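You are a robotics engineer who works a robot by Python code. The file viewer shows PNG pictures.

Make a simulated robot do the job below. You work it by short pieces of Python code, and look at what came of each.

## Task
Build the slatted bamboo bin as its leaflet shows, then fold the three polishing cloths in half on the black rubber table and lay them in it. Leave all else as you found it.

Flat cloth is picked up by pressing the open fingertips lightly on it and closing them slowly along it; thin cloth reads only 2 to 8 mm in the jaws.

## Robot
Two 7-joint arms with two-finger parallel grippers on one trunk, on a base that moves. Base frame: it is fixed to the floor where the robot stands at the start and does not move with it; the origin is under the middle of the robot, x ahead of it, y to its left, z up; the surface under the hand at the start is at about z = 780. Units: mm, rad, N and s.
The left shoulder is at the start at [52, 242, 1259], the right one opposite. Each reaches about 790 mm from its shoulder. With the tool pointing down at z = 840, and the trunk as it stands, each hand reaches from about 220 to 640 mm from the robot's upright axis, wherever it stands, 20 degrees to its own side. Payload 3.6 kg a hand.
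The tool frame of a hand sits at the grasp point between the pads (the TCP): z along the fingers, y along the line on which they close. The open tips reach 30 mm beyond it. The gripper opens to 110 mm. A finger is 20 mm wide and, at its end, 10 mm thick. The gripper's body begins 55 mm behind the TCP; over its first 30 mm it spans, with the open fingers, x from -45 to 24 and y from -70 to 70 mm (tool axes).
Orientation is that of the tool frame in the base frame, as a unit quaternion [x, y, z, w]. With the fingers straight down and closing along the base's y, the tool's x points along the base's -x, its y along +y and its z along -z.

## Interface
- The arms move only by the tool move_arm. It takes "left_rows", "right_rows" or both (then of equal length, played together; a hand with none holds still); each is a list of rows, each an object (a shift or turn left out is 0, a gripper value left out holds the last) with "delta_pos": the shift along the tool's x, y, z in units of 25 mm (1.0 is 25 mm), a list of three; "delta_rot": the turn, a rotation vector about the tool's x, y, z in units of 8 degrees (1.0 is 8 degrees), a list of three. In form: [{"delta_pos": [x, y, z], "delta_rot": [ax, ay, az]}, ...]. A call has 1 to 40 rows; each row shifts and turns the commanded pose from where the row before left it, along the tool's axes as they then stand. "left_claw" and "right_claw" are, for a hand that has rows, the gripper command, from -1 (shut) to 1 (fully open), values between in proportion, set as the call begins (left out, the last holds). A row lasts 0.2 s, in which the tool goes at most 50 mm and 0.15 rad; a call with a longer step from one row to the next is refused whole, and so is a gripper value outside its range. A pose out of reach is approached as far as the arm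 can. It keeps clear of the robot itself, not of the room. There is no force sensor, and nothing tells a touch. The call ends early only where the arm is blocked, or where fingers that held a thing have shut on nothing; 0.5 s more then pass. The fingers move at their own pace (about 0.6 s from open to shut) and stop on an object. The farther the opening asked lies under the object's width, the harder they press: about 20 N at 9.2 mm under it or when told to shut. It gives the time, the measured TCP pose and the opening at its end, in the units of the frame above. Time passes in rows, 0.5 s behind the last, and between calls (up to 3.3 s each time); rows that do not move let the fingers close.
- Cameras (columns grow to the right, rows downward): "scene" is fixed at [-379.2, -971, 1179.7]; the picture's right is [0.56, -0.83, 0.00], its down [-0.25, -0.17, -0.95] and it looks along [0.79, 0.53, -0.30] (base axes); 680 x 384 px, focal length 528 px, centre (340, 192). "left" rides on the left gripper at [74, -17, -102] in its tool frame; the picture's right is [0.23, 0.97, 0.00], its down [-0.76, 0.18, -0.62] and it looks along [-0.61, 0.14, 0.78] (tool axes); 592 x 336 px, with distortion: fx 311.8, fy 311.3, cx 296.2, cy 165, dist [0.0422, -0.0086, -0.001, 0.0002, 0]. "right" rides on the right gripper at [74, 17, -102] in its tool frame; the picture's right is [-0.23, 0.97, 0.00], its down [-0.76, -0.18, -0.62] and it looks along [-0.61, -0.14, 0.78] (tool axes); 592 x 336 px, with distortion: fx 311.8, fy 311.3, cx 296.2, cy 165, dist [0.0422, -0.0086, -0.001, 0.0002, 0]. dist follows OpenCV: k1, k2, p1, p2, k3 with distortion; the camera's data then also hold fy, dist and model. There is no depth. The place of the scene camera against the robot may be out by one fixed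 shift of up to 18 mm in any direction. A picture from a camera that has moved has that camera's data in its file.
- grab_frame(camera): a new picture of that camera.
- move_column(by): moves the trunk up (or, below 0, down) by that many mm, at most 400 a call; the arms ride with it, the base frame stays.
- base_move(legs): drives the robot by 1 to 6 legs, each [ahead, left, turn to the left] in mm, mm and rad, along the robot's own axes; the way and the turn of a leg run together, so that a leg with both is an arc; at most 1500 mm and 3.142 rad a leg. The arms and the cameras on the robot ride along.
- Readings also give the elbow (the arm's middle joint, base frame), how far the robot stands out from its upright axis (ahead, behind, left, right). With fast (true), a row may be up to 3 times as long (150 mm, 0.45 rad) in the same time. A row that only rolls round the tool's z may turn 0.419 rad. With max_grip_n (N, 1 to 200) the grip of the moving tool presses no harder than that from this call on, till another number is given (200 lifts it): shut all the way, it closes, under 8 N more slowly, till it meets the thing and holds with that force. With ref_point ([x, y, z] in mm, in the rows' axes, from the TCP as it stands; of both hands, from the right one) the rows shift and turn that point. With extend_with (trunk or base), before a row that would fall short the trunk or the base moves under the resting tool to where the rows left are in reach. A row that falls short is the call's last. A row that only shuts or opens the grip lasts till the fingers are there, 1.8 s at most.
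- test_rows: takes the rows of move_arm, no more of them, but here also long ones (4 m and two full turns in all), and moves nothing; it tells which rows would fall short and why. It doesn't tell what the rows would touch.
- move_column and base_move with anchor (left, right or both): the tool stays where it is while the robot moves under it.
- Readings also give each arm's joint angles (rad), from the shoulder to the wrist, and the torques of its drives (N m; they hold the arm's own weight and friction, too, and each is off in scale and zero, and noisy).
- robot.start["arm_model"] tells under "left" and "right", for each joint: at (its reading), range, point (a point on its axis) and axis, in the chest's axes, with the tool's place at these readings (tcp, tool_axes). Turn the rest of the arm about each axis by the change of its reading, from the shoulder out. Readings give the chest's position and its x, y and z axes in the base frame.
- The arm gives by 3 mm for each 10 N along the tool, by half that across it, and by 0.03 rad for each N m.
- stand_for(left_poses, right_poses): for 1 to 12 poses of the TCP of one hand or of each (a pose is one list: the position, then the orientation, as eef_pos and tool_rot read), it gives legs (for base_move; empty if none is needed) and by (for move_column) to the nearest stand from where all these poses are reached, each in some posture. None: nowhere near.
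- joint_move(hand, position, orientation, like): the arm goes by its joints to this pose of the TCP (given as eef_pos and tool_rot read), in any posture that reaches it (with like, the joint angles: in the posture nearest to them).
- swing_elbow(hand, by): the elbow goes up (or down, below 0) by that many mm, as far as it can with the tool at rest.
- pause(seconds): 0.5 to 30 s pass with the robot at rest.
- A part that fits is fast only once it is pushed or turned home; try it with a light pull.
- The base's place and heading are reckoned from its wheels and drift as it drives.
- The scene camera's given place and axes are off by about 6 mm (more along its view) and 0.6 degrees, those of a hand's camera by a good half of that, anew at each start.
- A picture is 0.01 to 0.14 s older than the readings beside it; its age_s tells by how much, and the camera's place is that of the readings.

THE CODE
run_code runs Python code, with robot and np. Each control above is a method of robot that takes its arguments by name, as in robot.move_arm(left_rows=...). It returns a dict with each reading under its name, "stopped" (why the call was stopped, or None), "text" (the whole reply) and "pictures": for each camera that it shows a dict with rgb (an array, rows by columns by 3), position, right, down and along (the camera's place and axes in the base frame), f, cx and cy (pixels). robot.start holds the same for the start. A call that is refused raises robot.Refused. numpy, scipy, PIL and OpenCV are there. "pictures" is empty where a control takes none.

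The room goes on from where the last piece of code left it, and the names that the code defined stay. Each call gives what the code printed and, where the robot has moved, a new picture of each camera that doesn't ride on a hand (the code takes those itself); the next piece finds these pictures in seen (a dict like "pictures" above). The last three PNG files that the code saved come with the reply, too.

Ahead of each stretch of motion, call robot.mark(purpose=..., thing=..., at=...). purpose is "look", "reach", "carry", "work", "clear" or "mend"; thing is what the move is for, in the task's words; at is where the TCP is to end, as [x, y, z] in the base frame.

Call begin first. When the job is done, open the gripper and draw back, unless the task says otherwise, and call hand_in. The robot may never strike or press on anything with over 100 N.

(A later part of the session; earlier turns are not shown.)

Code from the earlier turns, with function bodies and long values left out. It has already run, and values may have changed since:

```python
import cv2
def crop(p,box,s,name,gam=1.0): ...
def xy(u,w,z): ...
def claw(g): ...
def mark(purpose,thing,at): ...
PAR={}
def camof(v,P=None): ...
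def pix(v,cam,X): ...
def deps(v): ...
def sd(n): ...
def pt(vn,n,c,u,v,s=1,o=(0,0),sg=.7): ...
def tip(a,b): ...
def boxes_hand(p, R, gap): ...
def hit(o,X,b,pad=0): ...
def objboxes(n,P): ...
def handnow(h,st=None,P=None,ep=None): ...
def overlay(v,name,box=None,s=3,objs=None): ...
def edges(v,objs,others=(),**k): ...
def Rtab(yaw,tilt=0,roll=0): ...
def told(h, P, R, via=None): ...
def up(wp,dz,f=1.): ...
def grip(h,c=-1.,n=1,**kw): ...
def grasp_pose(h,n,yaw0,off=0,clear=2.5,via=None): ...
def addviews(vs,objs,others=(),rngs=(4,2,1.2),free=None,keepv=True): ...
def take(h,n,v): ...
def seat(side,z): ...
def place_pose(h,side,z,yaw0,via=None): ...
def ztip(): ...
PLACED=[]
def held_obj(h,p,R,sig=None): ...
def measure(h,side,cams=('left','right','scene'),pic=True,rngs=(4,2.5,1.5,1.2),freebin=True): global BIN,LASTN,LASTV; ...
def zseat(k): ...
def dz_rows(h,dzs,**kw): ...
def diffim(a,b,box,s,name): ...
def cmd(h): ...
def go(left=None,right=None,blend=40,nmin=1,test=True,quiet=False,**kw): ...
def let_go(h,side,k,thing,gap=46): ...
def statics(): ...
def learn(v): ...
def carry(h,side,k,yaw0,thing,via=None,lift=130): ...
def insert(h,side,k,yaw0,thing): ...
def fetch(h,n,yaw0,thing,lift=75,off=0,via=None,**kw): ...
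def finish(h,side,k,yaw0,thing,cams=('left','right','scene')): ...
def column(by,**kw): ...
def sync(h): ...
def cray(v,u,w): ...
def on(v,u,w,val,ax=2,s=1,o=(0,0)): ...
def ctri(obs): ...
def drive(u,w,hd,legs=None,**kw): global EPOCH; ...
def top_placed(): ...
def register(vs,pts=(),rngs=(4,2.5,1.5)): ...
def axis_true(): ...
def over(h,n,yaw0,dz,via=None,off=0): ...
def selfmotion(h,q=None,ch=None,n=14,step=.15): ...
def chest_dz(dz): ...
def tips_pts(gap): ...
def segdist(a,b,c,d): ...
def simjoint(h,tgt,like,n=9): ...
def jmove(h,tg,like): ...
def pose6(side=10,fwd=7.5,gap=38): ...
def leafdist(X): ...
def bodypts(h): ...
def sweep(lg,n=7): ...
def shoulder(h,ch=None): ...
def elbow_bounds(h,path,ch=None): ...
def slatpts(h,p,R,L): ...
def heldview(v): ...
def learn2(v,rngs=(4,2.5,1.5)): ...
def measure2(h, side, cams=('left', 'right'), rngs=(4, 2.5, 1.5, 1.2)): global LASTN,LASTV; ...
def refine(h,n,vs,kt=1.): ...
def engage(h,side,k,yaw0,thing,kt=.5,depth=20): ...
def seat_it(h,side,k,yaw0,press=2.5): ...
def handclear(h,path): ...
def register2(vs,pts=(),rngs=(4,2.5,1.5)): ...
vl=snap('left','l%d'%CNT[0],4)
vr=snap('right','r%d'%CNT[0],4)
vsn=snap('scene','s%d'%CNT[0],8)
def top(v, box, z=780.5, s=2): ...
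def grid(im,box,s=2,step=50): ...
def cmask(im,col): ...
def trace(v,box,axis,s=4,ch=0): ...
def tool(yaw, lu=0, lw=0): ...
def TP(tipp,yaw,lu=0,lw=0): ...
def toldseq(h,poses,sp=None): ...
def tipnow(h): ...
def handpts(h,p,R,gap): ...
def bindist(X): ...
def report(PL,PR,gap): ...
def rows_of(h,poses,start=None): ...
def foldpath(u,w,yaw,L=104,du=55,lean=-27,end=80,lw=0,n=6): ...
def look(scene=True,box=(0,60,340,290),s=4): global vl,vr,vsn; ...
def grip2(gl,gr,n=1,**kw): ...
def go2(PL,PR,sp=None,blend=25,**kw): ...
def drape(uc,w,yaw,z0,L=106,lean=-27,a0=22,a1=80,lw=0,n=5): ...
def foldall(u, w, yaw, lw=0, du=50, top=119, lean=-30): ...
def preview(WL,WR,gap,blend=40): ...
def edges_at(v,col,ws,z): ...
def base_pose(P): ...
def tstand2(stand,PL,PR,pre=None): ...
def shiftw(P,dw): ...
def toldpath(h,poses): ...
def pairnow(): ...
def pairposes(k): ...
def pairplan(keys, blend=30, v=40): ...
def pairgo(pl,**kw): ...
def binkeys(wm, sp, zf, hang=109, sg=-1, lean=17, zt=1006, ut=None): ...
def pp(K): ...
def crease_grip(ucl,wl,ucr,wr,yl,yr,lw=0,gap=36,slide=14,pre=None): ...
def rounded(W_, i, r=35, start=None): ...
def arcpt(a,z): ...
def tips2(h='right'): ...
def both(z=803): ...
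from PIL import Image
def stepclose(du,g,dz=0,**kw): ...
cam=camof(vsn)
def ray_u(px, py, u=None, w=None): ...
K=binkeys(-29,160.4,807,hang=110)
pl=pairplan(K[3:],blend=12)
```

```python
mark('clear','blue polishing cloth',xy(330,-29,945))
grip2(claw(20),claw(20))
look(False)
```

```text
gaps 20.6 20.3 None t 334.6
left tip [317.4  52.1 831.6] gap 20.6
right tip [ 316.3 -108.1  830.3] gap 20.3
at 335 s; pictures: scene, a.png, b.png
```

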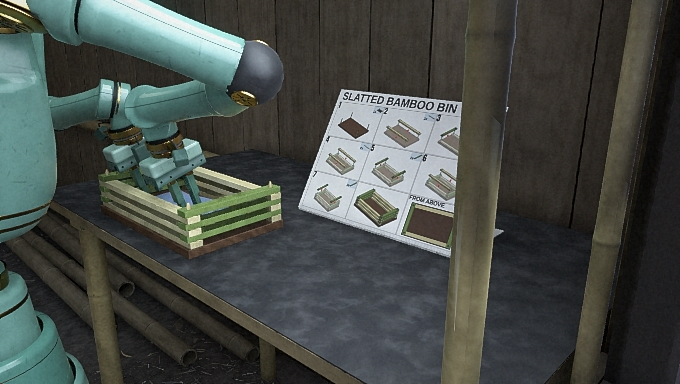

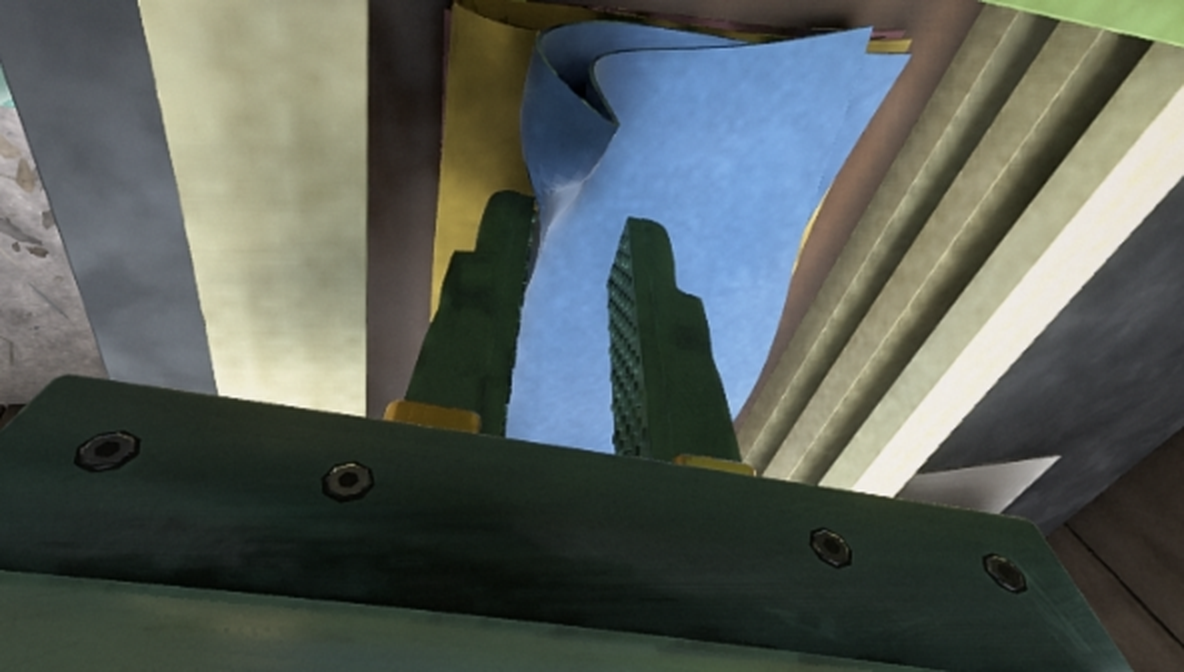

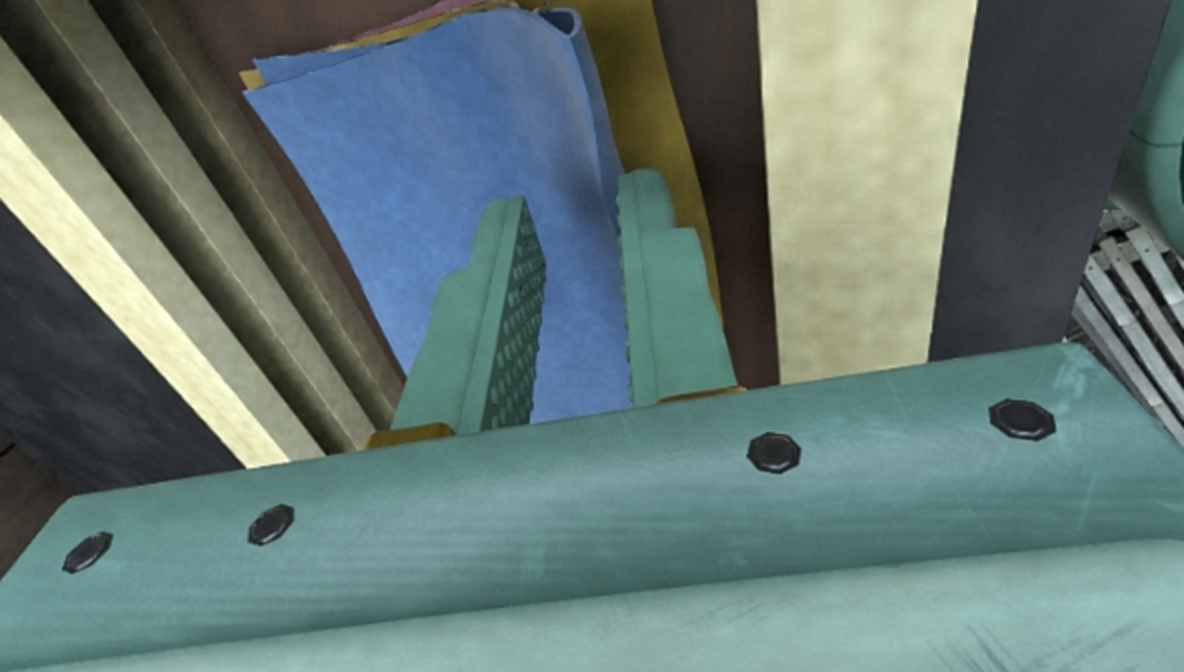

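```python
pl=pairplan([(310,-29,870,0,-14,0,160.4,.6),(335,-29,925,0,0,0,160.4,.9)],blend=20); assert pl['bin']>7
pairgo(pl)
look(False); both(810)
```

```text
5 rows {'bin': 13, 'leaf': 246, 'hands': 66, 'wmin': -209, 'elb': -399} every row is in reach
t 336.0 None pair [335.  -28.1 925.1  -0.1  -0.    0.  160.5]
left uw [329.52  50.13 957.4 ] yaw -89.81 tilt 0.06 roll -0.25 gap 20.6 elbow [ 218.9   305.93 1067.9 ] q [1.073, 0.117, -1.19, 1.73, 1.934, -2.449, 0.63]
right uw [ 326.93 -109.64  955.2 ] yaw 90.28 tilt -0.07 roll 0.09 gap 20.3 elbow [ 283.26 -391.65 1190.2 ] q [1.491, 0.817, -1.682, 2.173, 1.854, -1.735, 0.476]
left tip [335.2  52.2 925.7] gap 20.6
right tip [ 334.9 -108.3  924.5] gap 20.3
at 336 s; pictures: scene, a.png, b.png, c.png
```

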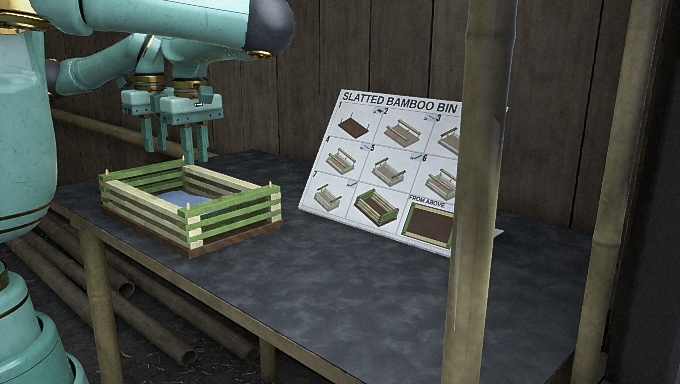

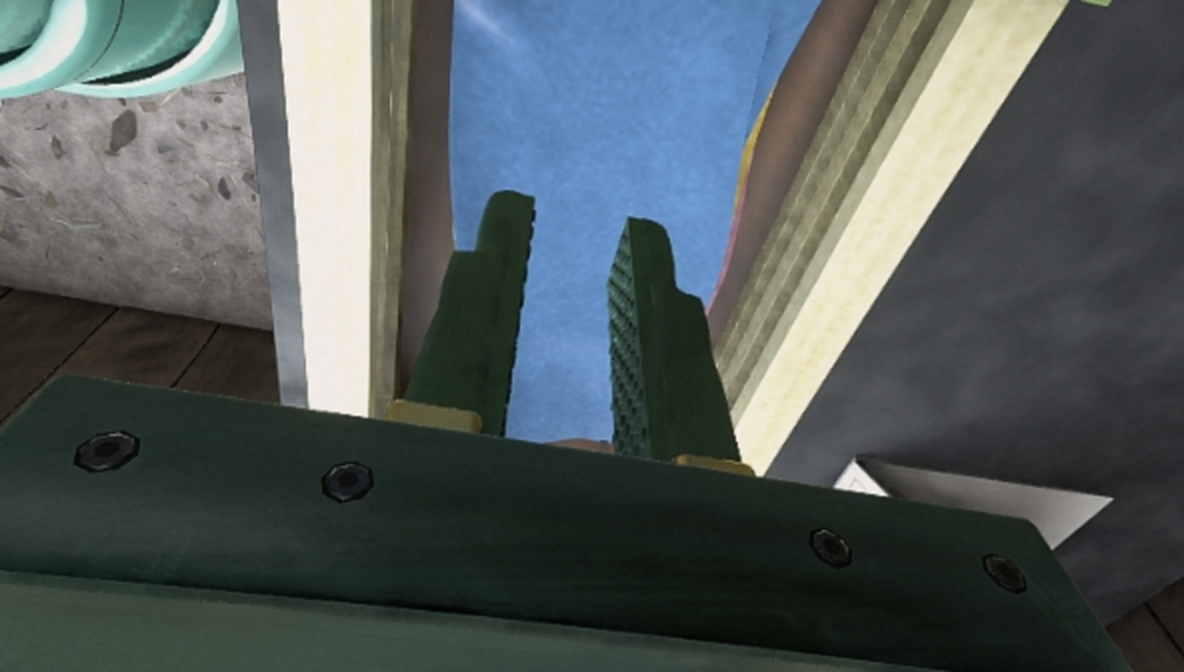

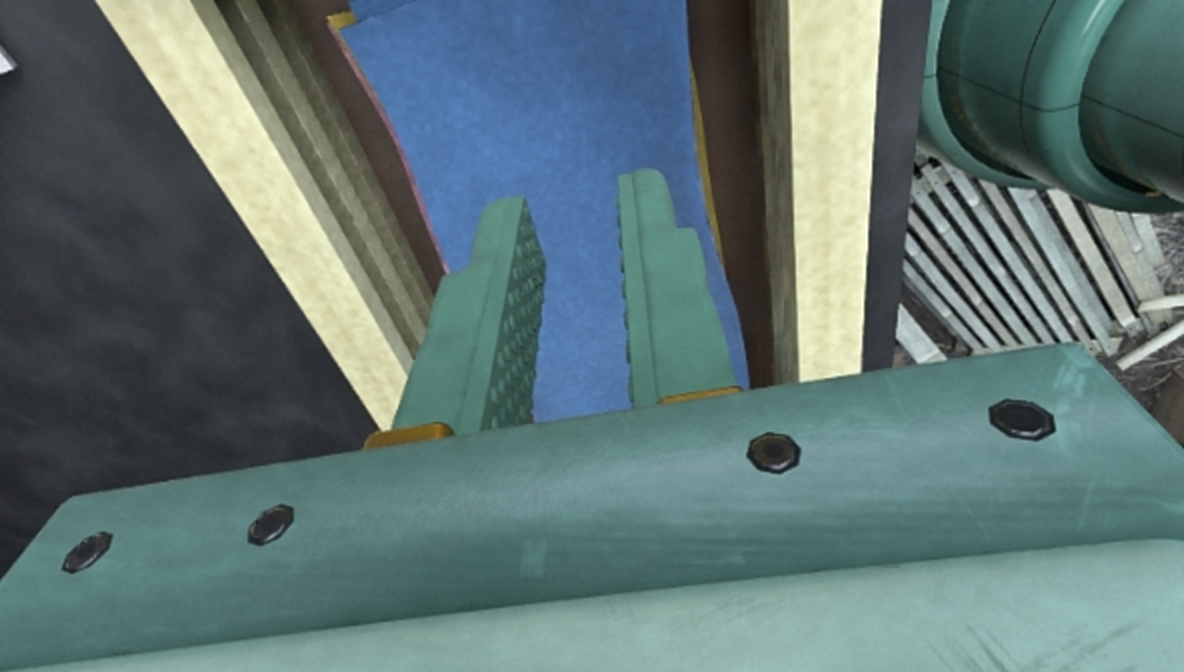

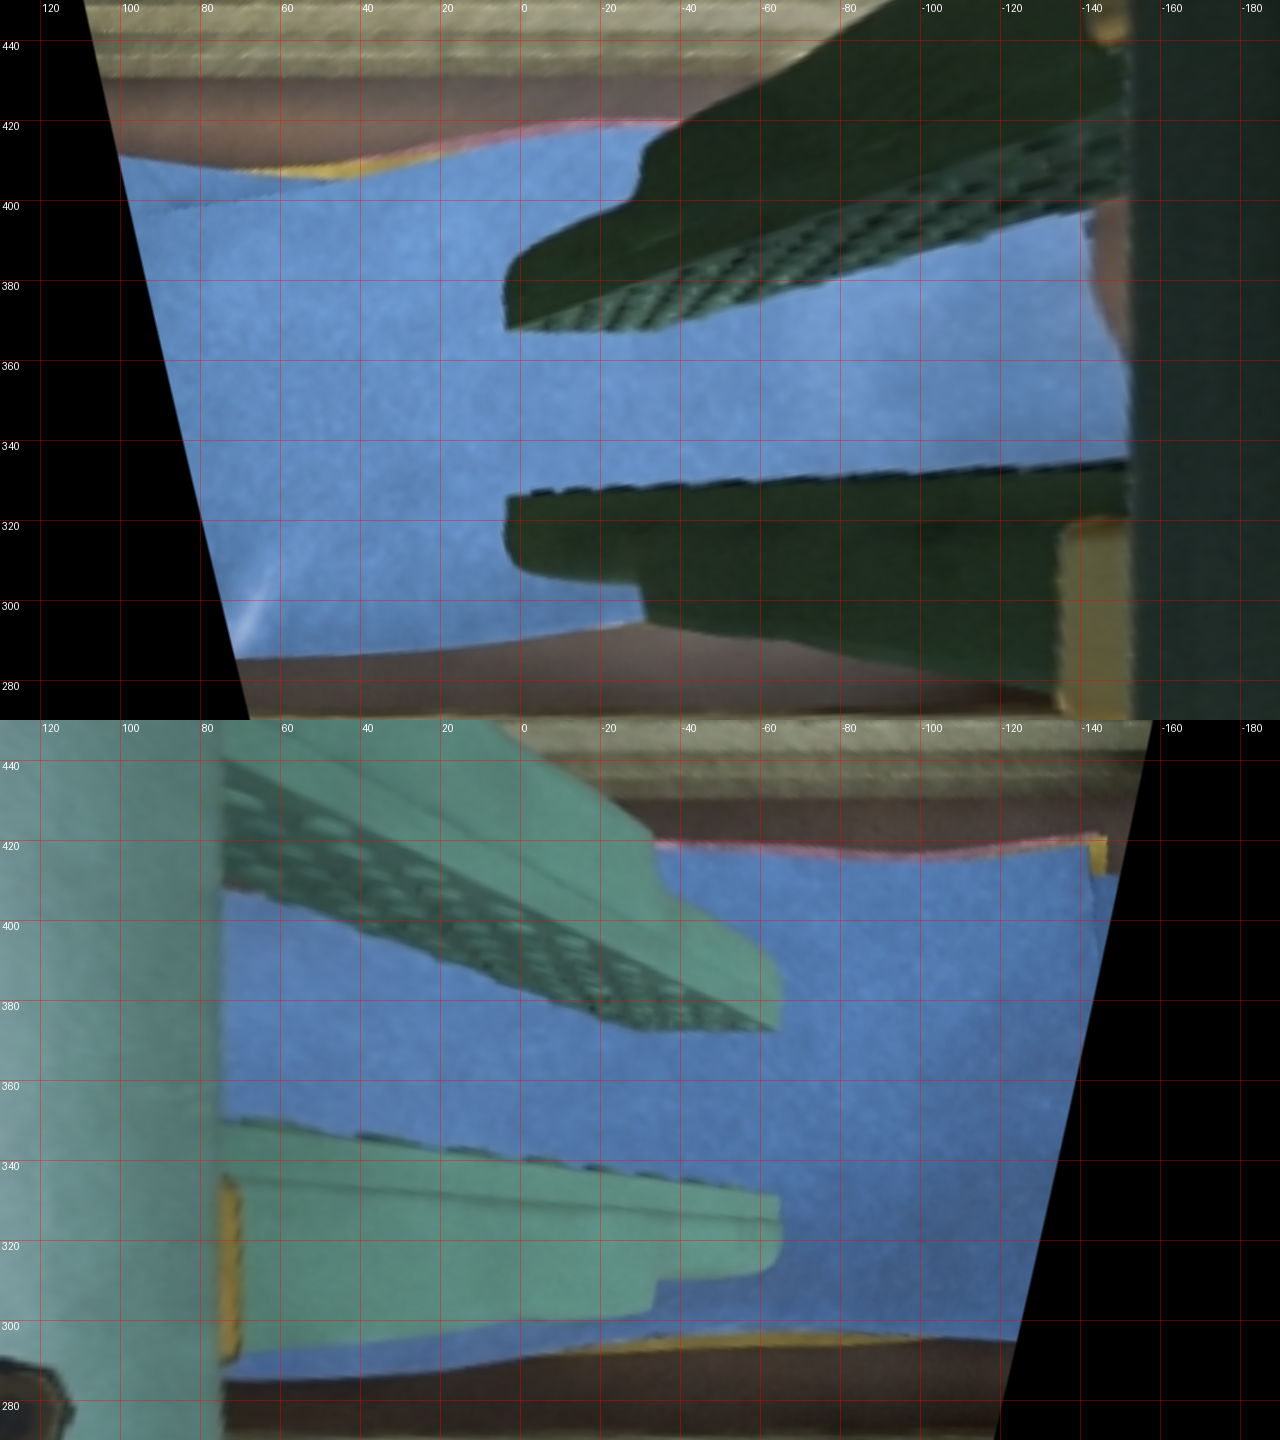

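```python
pl=pairplan([(315,-29,985,0,0,0,330,.9)],blend=20)
mark('clear','blue polishing cloth',xy(315,-29,1015))
assert pl['bin']>15
pairgo(pl,left_claw=1,right_claw=1,max_grip_n=200)
look(False); both(812)
```

```text
5 rows {'bin': 79, 'leaf': 262, 'hands': 93, 'wmin': -294, 'elb': -469} every row is in reach
t 337.5 None pair [314.7 -28.2 984.8  -0.1   0.1   0.1 330. ]
left uw [ 309.06  134.54 1016.8 ] yaw -89.81 tilt -0.03 roll -0.32 gap 109.9 elbow [ 215.89  394.59 1119.  ] q [1.234, 0.403, -1.185, 2.009, 2.218, -2.461, 0.719]
right uw [ 307.28 -194.68 1015.3 ] yaw 90.28 tilt -0.26 roll -0.22 gap 109.9 elbow [ 216.5 -467.3 1227.1] q [1.627, 1.15, -1.637, 2.358, 2.054, -1.827, 0.349]
left tip [315.1 136.8 985. ] gap 109.9
right tip [ 314.4 -193.2  984.5] gap 109.9
at 337 s; pictures: scene, a.png, b.png, c.png
```

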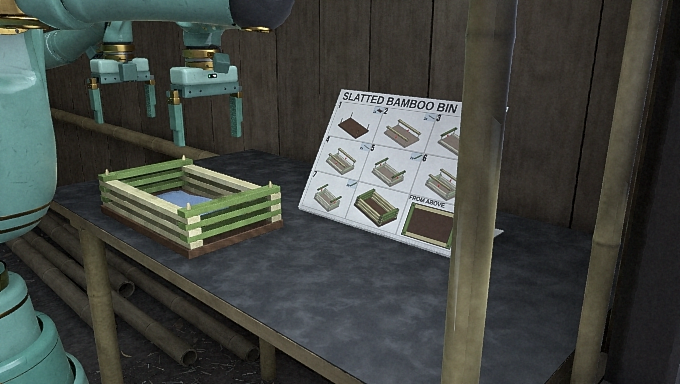

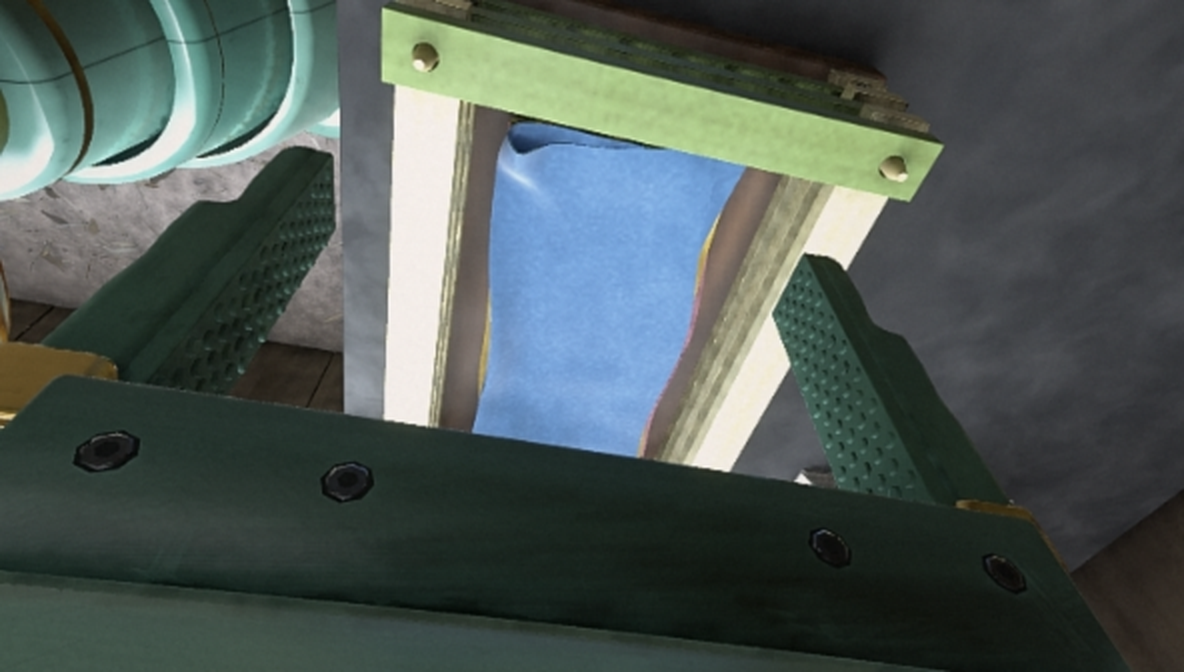

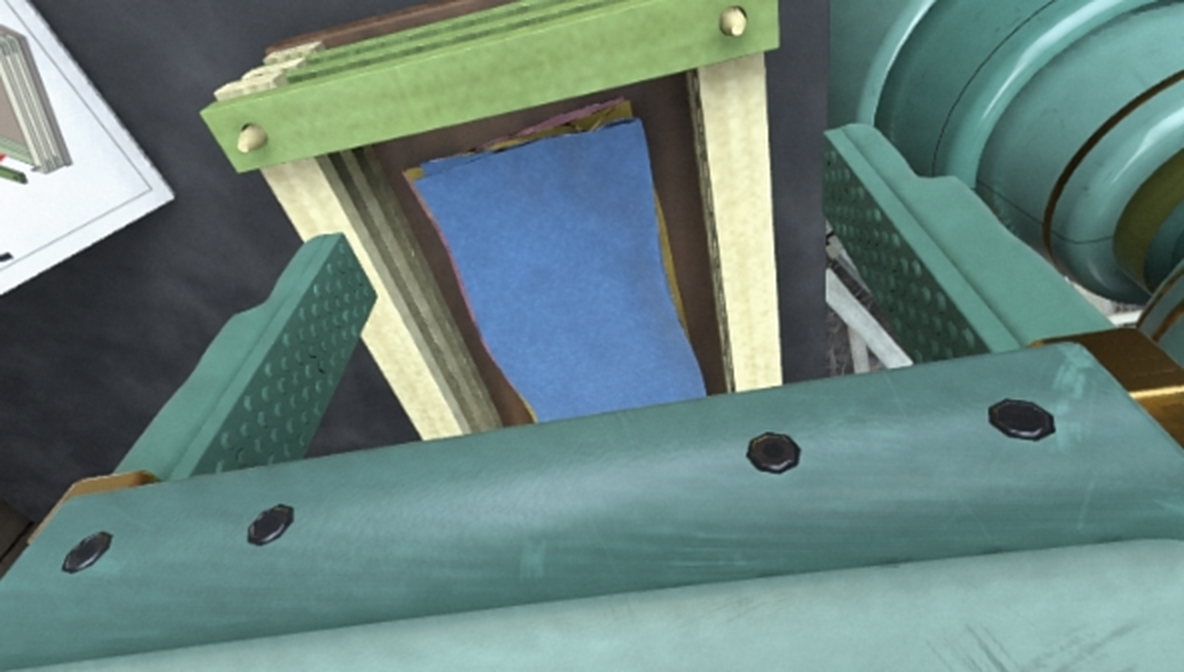

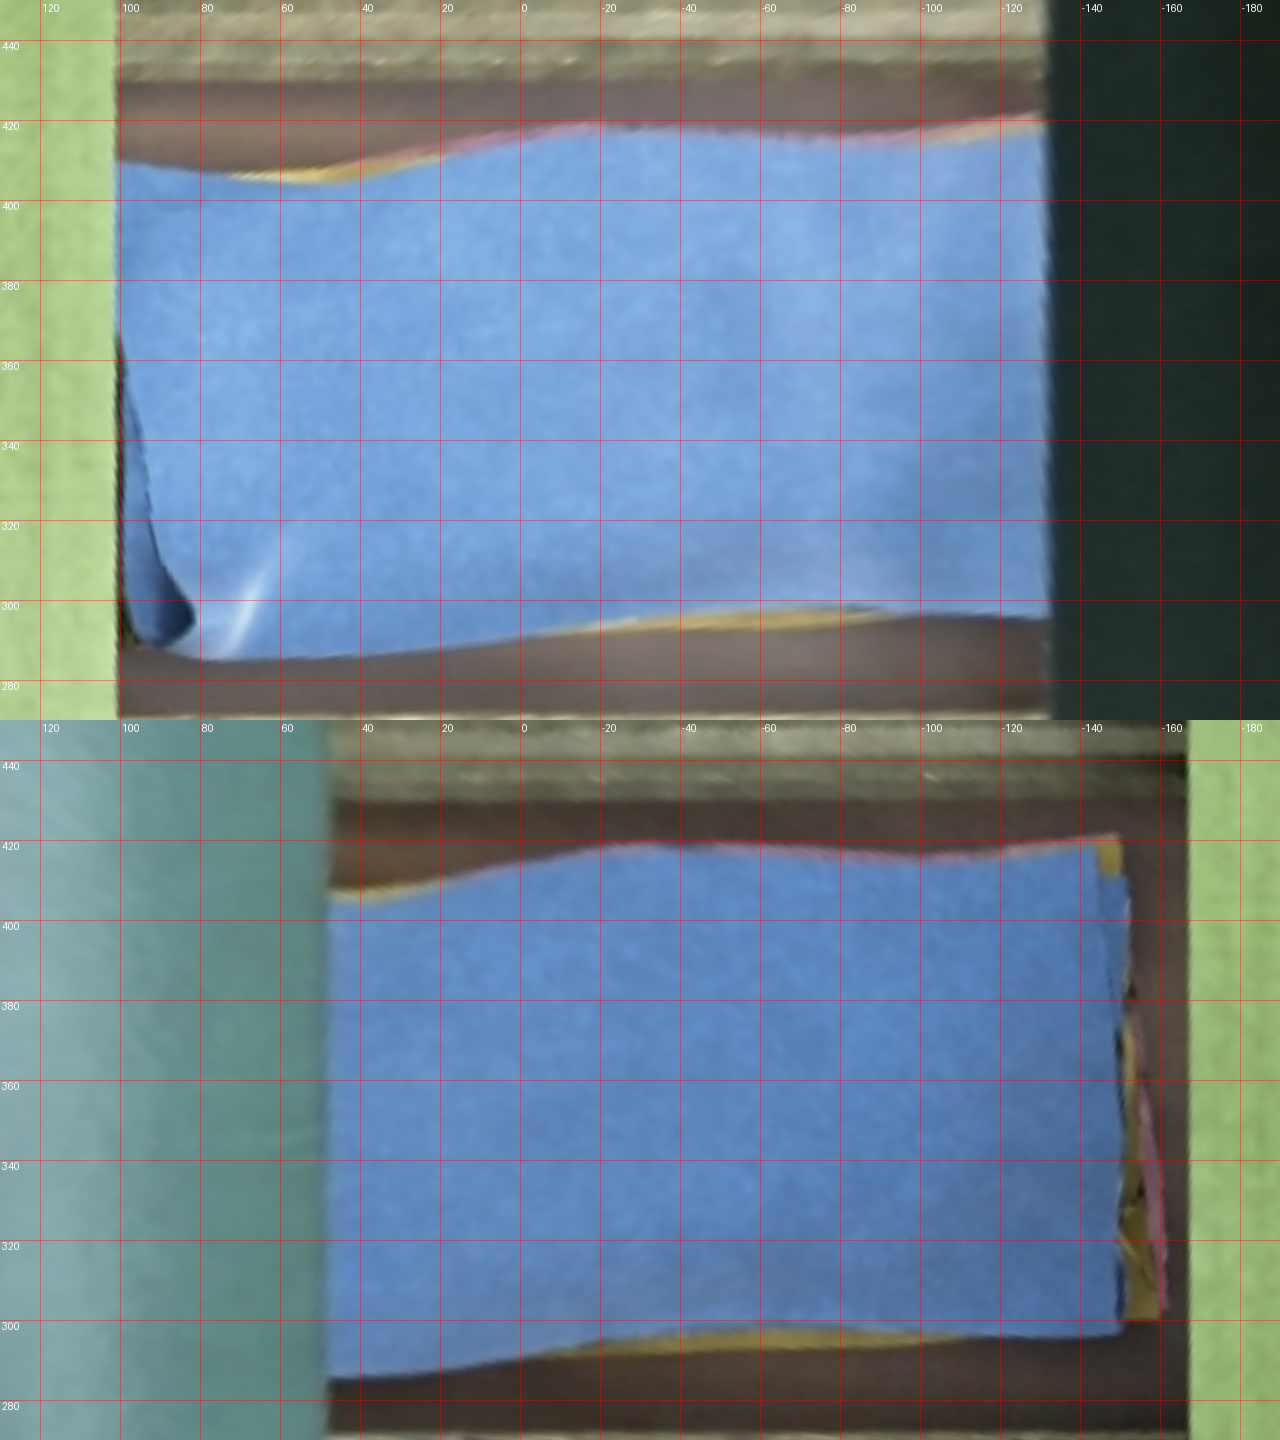

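```python
register2([vl,vr],rngs=(2.5,1.5))
for n in PLACED: print(n,np.round(PAR[n],2))
s0=robot.start['pictures']['scene']['rgb'].astype(np.uint8); s1=vsn['rgb'].astype(np.uint8)
I=Image.new('RGB',(1360,768*2)); I.paste(Image.fromarray(s0).resize((1360,768),Image.LANCZOS),(0,0)); I.paste(Image.fromarray(s1).resize((1360,768),Image.LANCZOS),(0,768)); I.save('a.png')
g=lambda a:cv2.cvtColor(a,cv2.COLOR_RGB2GRAY).astype(np.float32)[92:200,335:450]
print('leaflet shift px',cv2.phaseCorrelate(g(s0),g(s1)))
crop(vsn,(85,140,300,270),6,'b.png'); crop(vsn,(290,80,470,265),6,'c.png')
```

```text
epoch [ 8.09  3.26 -0.11] [0.65 0.95 0.09] bin [353.13 -32.12   0.19]
l173 192 med 0.37 [ 0.07 -0.24  0.02 -0.    0.01 -0.  ]
r173 186 med 0.19 [-0.18  0.03  0.03  0.01  0.03 -0.02]
L1p [257.15 -33.39 796.7    0.     0.     0.01]
L2p [449.99 -31.66 796.88  -0.     0.     0.  ]
G2p [ 354.01 -199.1   808.61    0.     -0.      1.57]
G1p [353.04 133.38 808.19   0.     0.     1.57]
L3p [256.55 -33.34 819.93   0.     0.01   0.  ]
L4p [449.63 -30.58 820.32   0.     0.     0.01]
G3p [351.74 134.08 832.22   0.    -0.     1.58]
G6p [ 353.36 -198.39  832.09    0.      0.      1.57]
L7p [256.27 -31.6  844.29  -0.     0.03   0.  ]
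L5p [450.12 -32.21 844.26  -0.    -0.01   0.  ]
G4p [ 353.38 -198.07  856.3    -0.      0.01    1.57]
G5p [352.97 133.65 856.12   0.     0.01   1.57]
leaflet shift px ((-0.013754727732170124, -0.014463878928559382), 0.9953084601664249)
at 337 s; pictures: a.png, b.png, c.png
```

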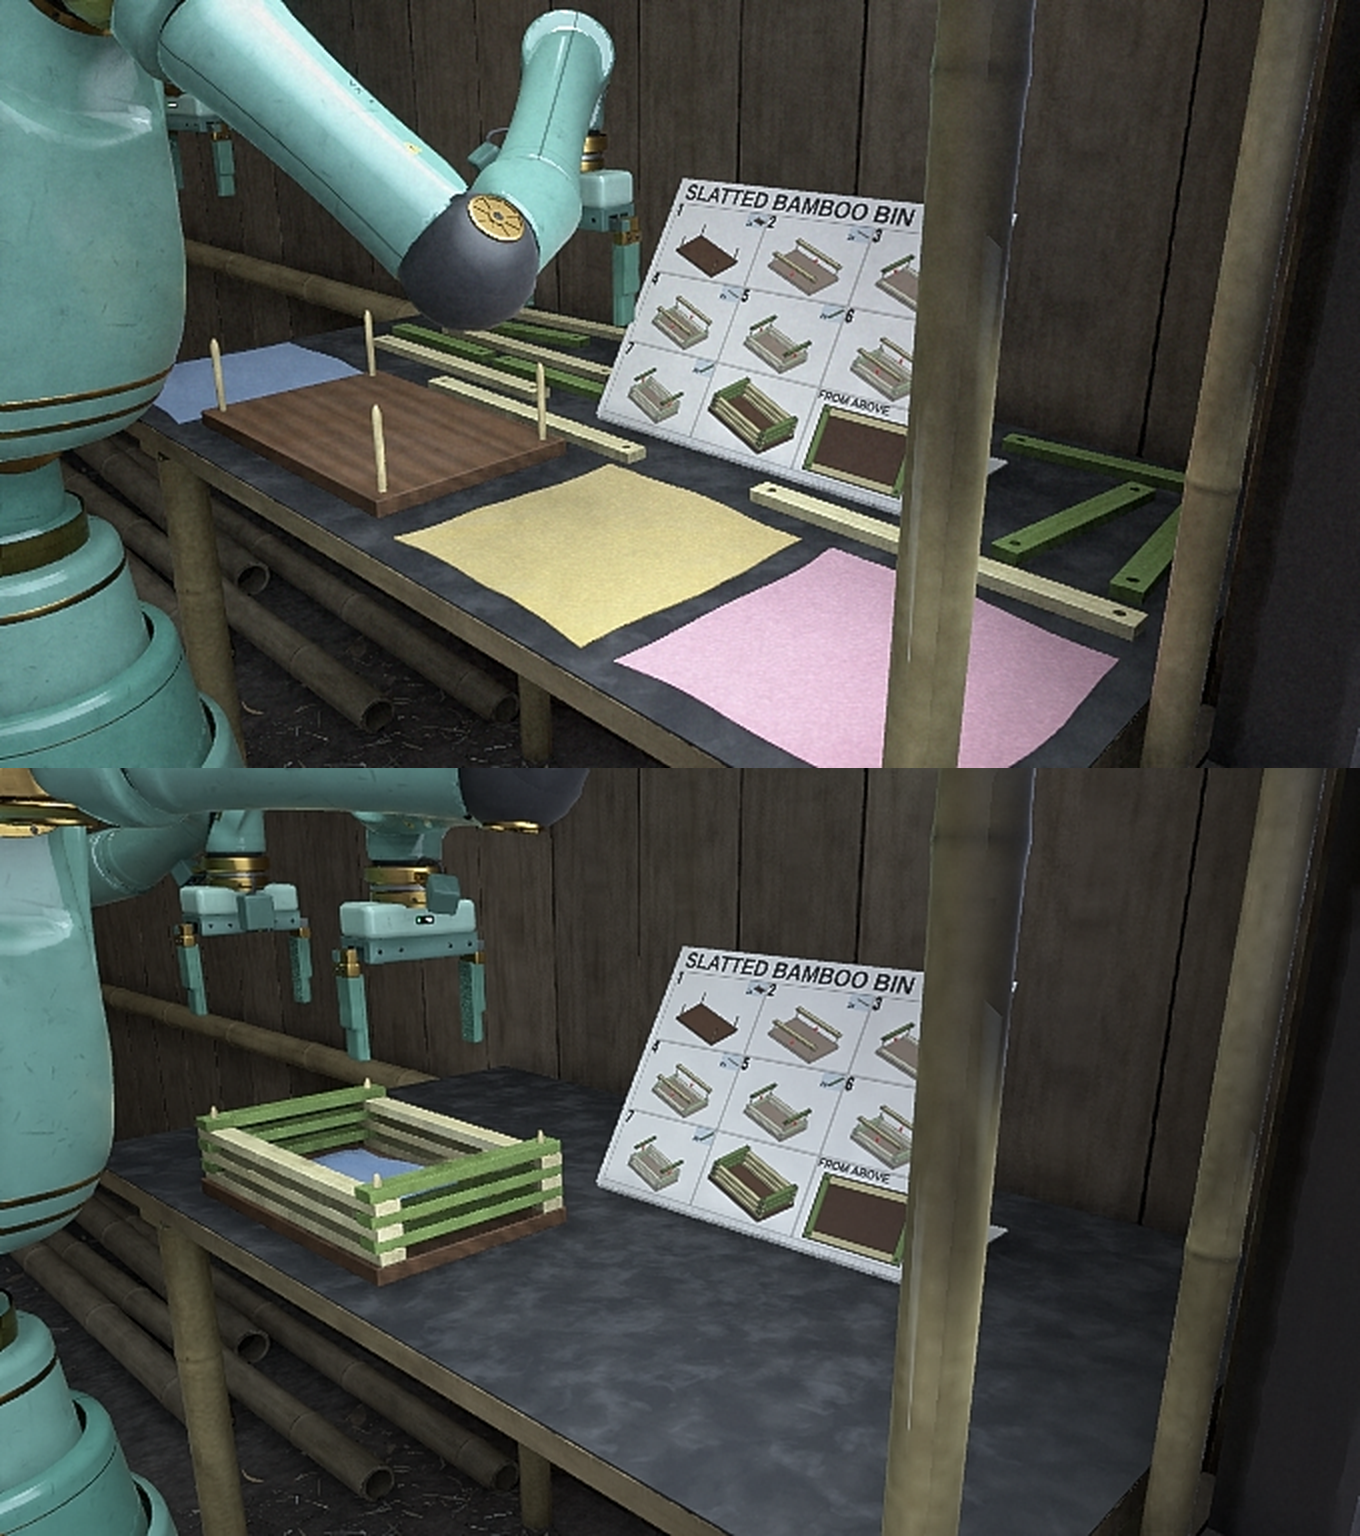

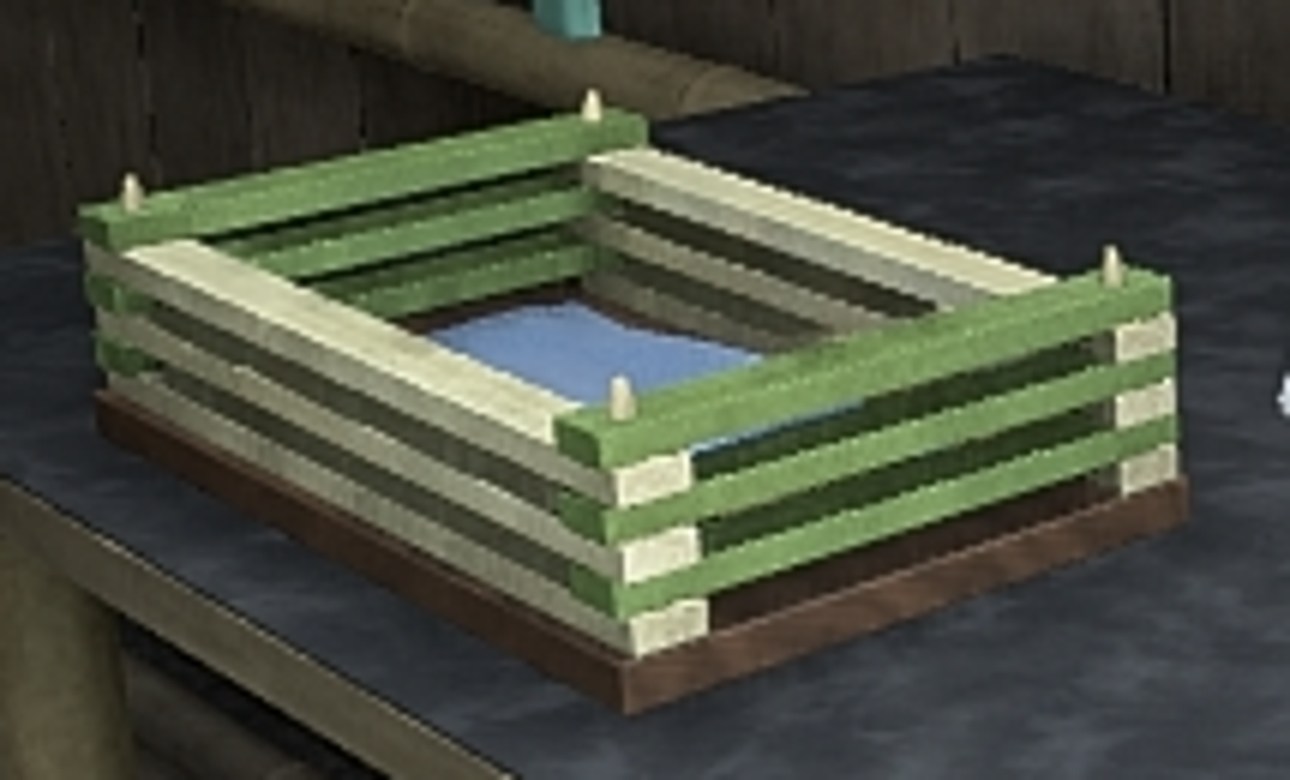

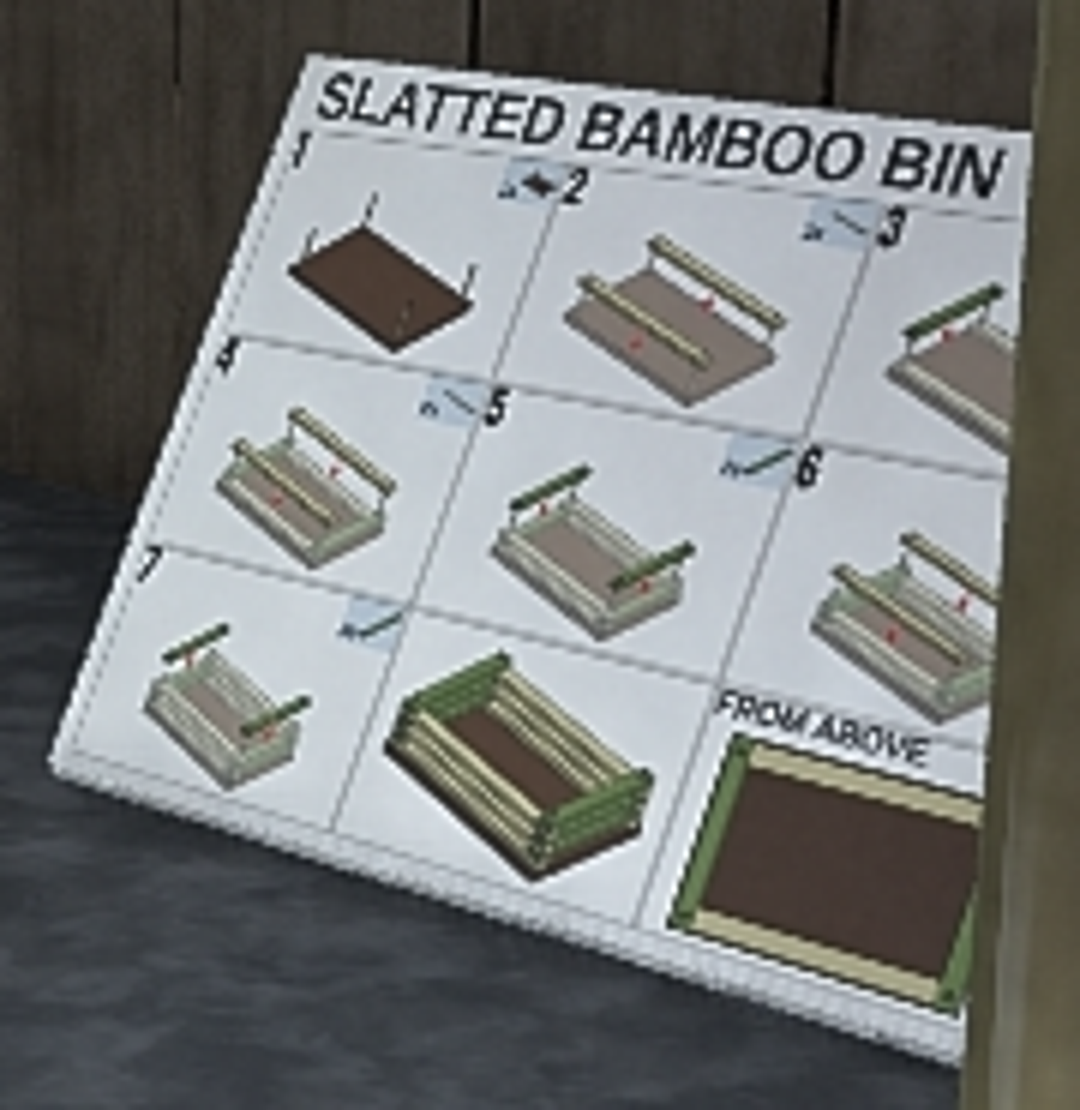

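Request:
hand_in()

```text
Handed in.
```

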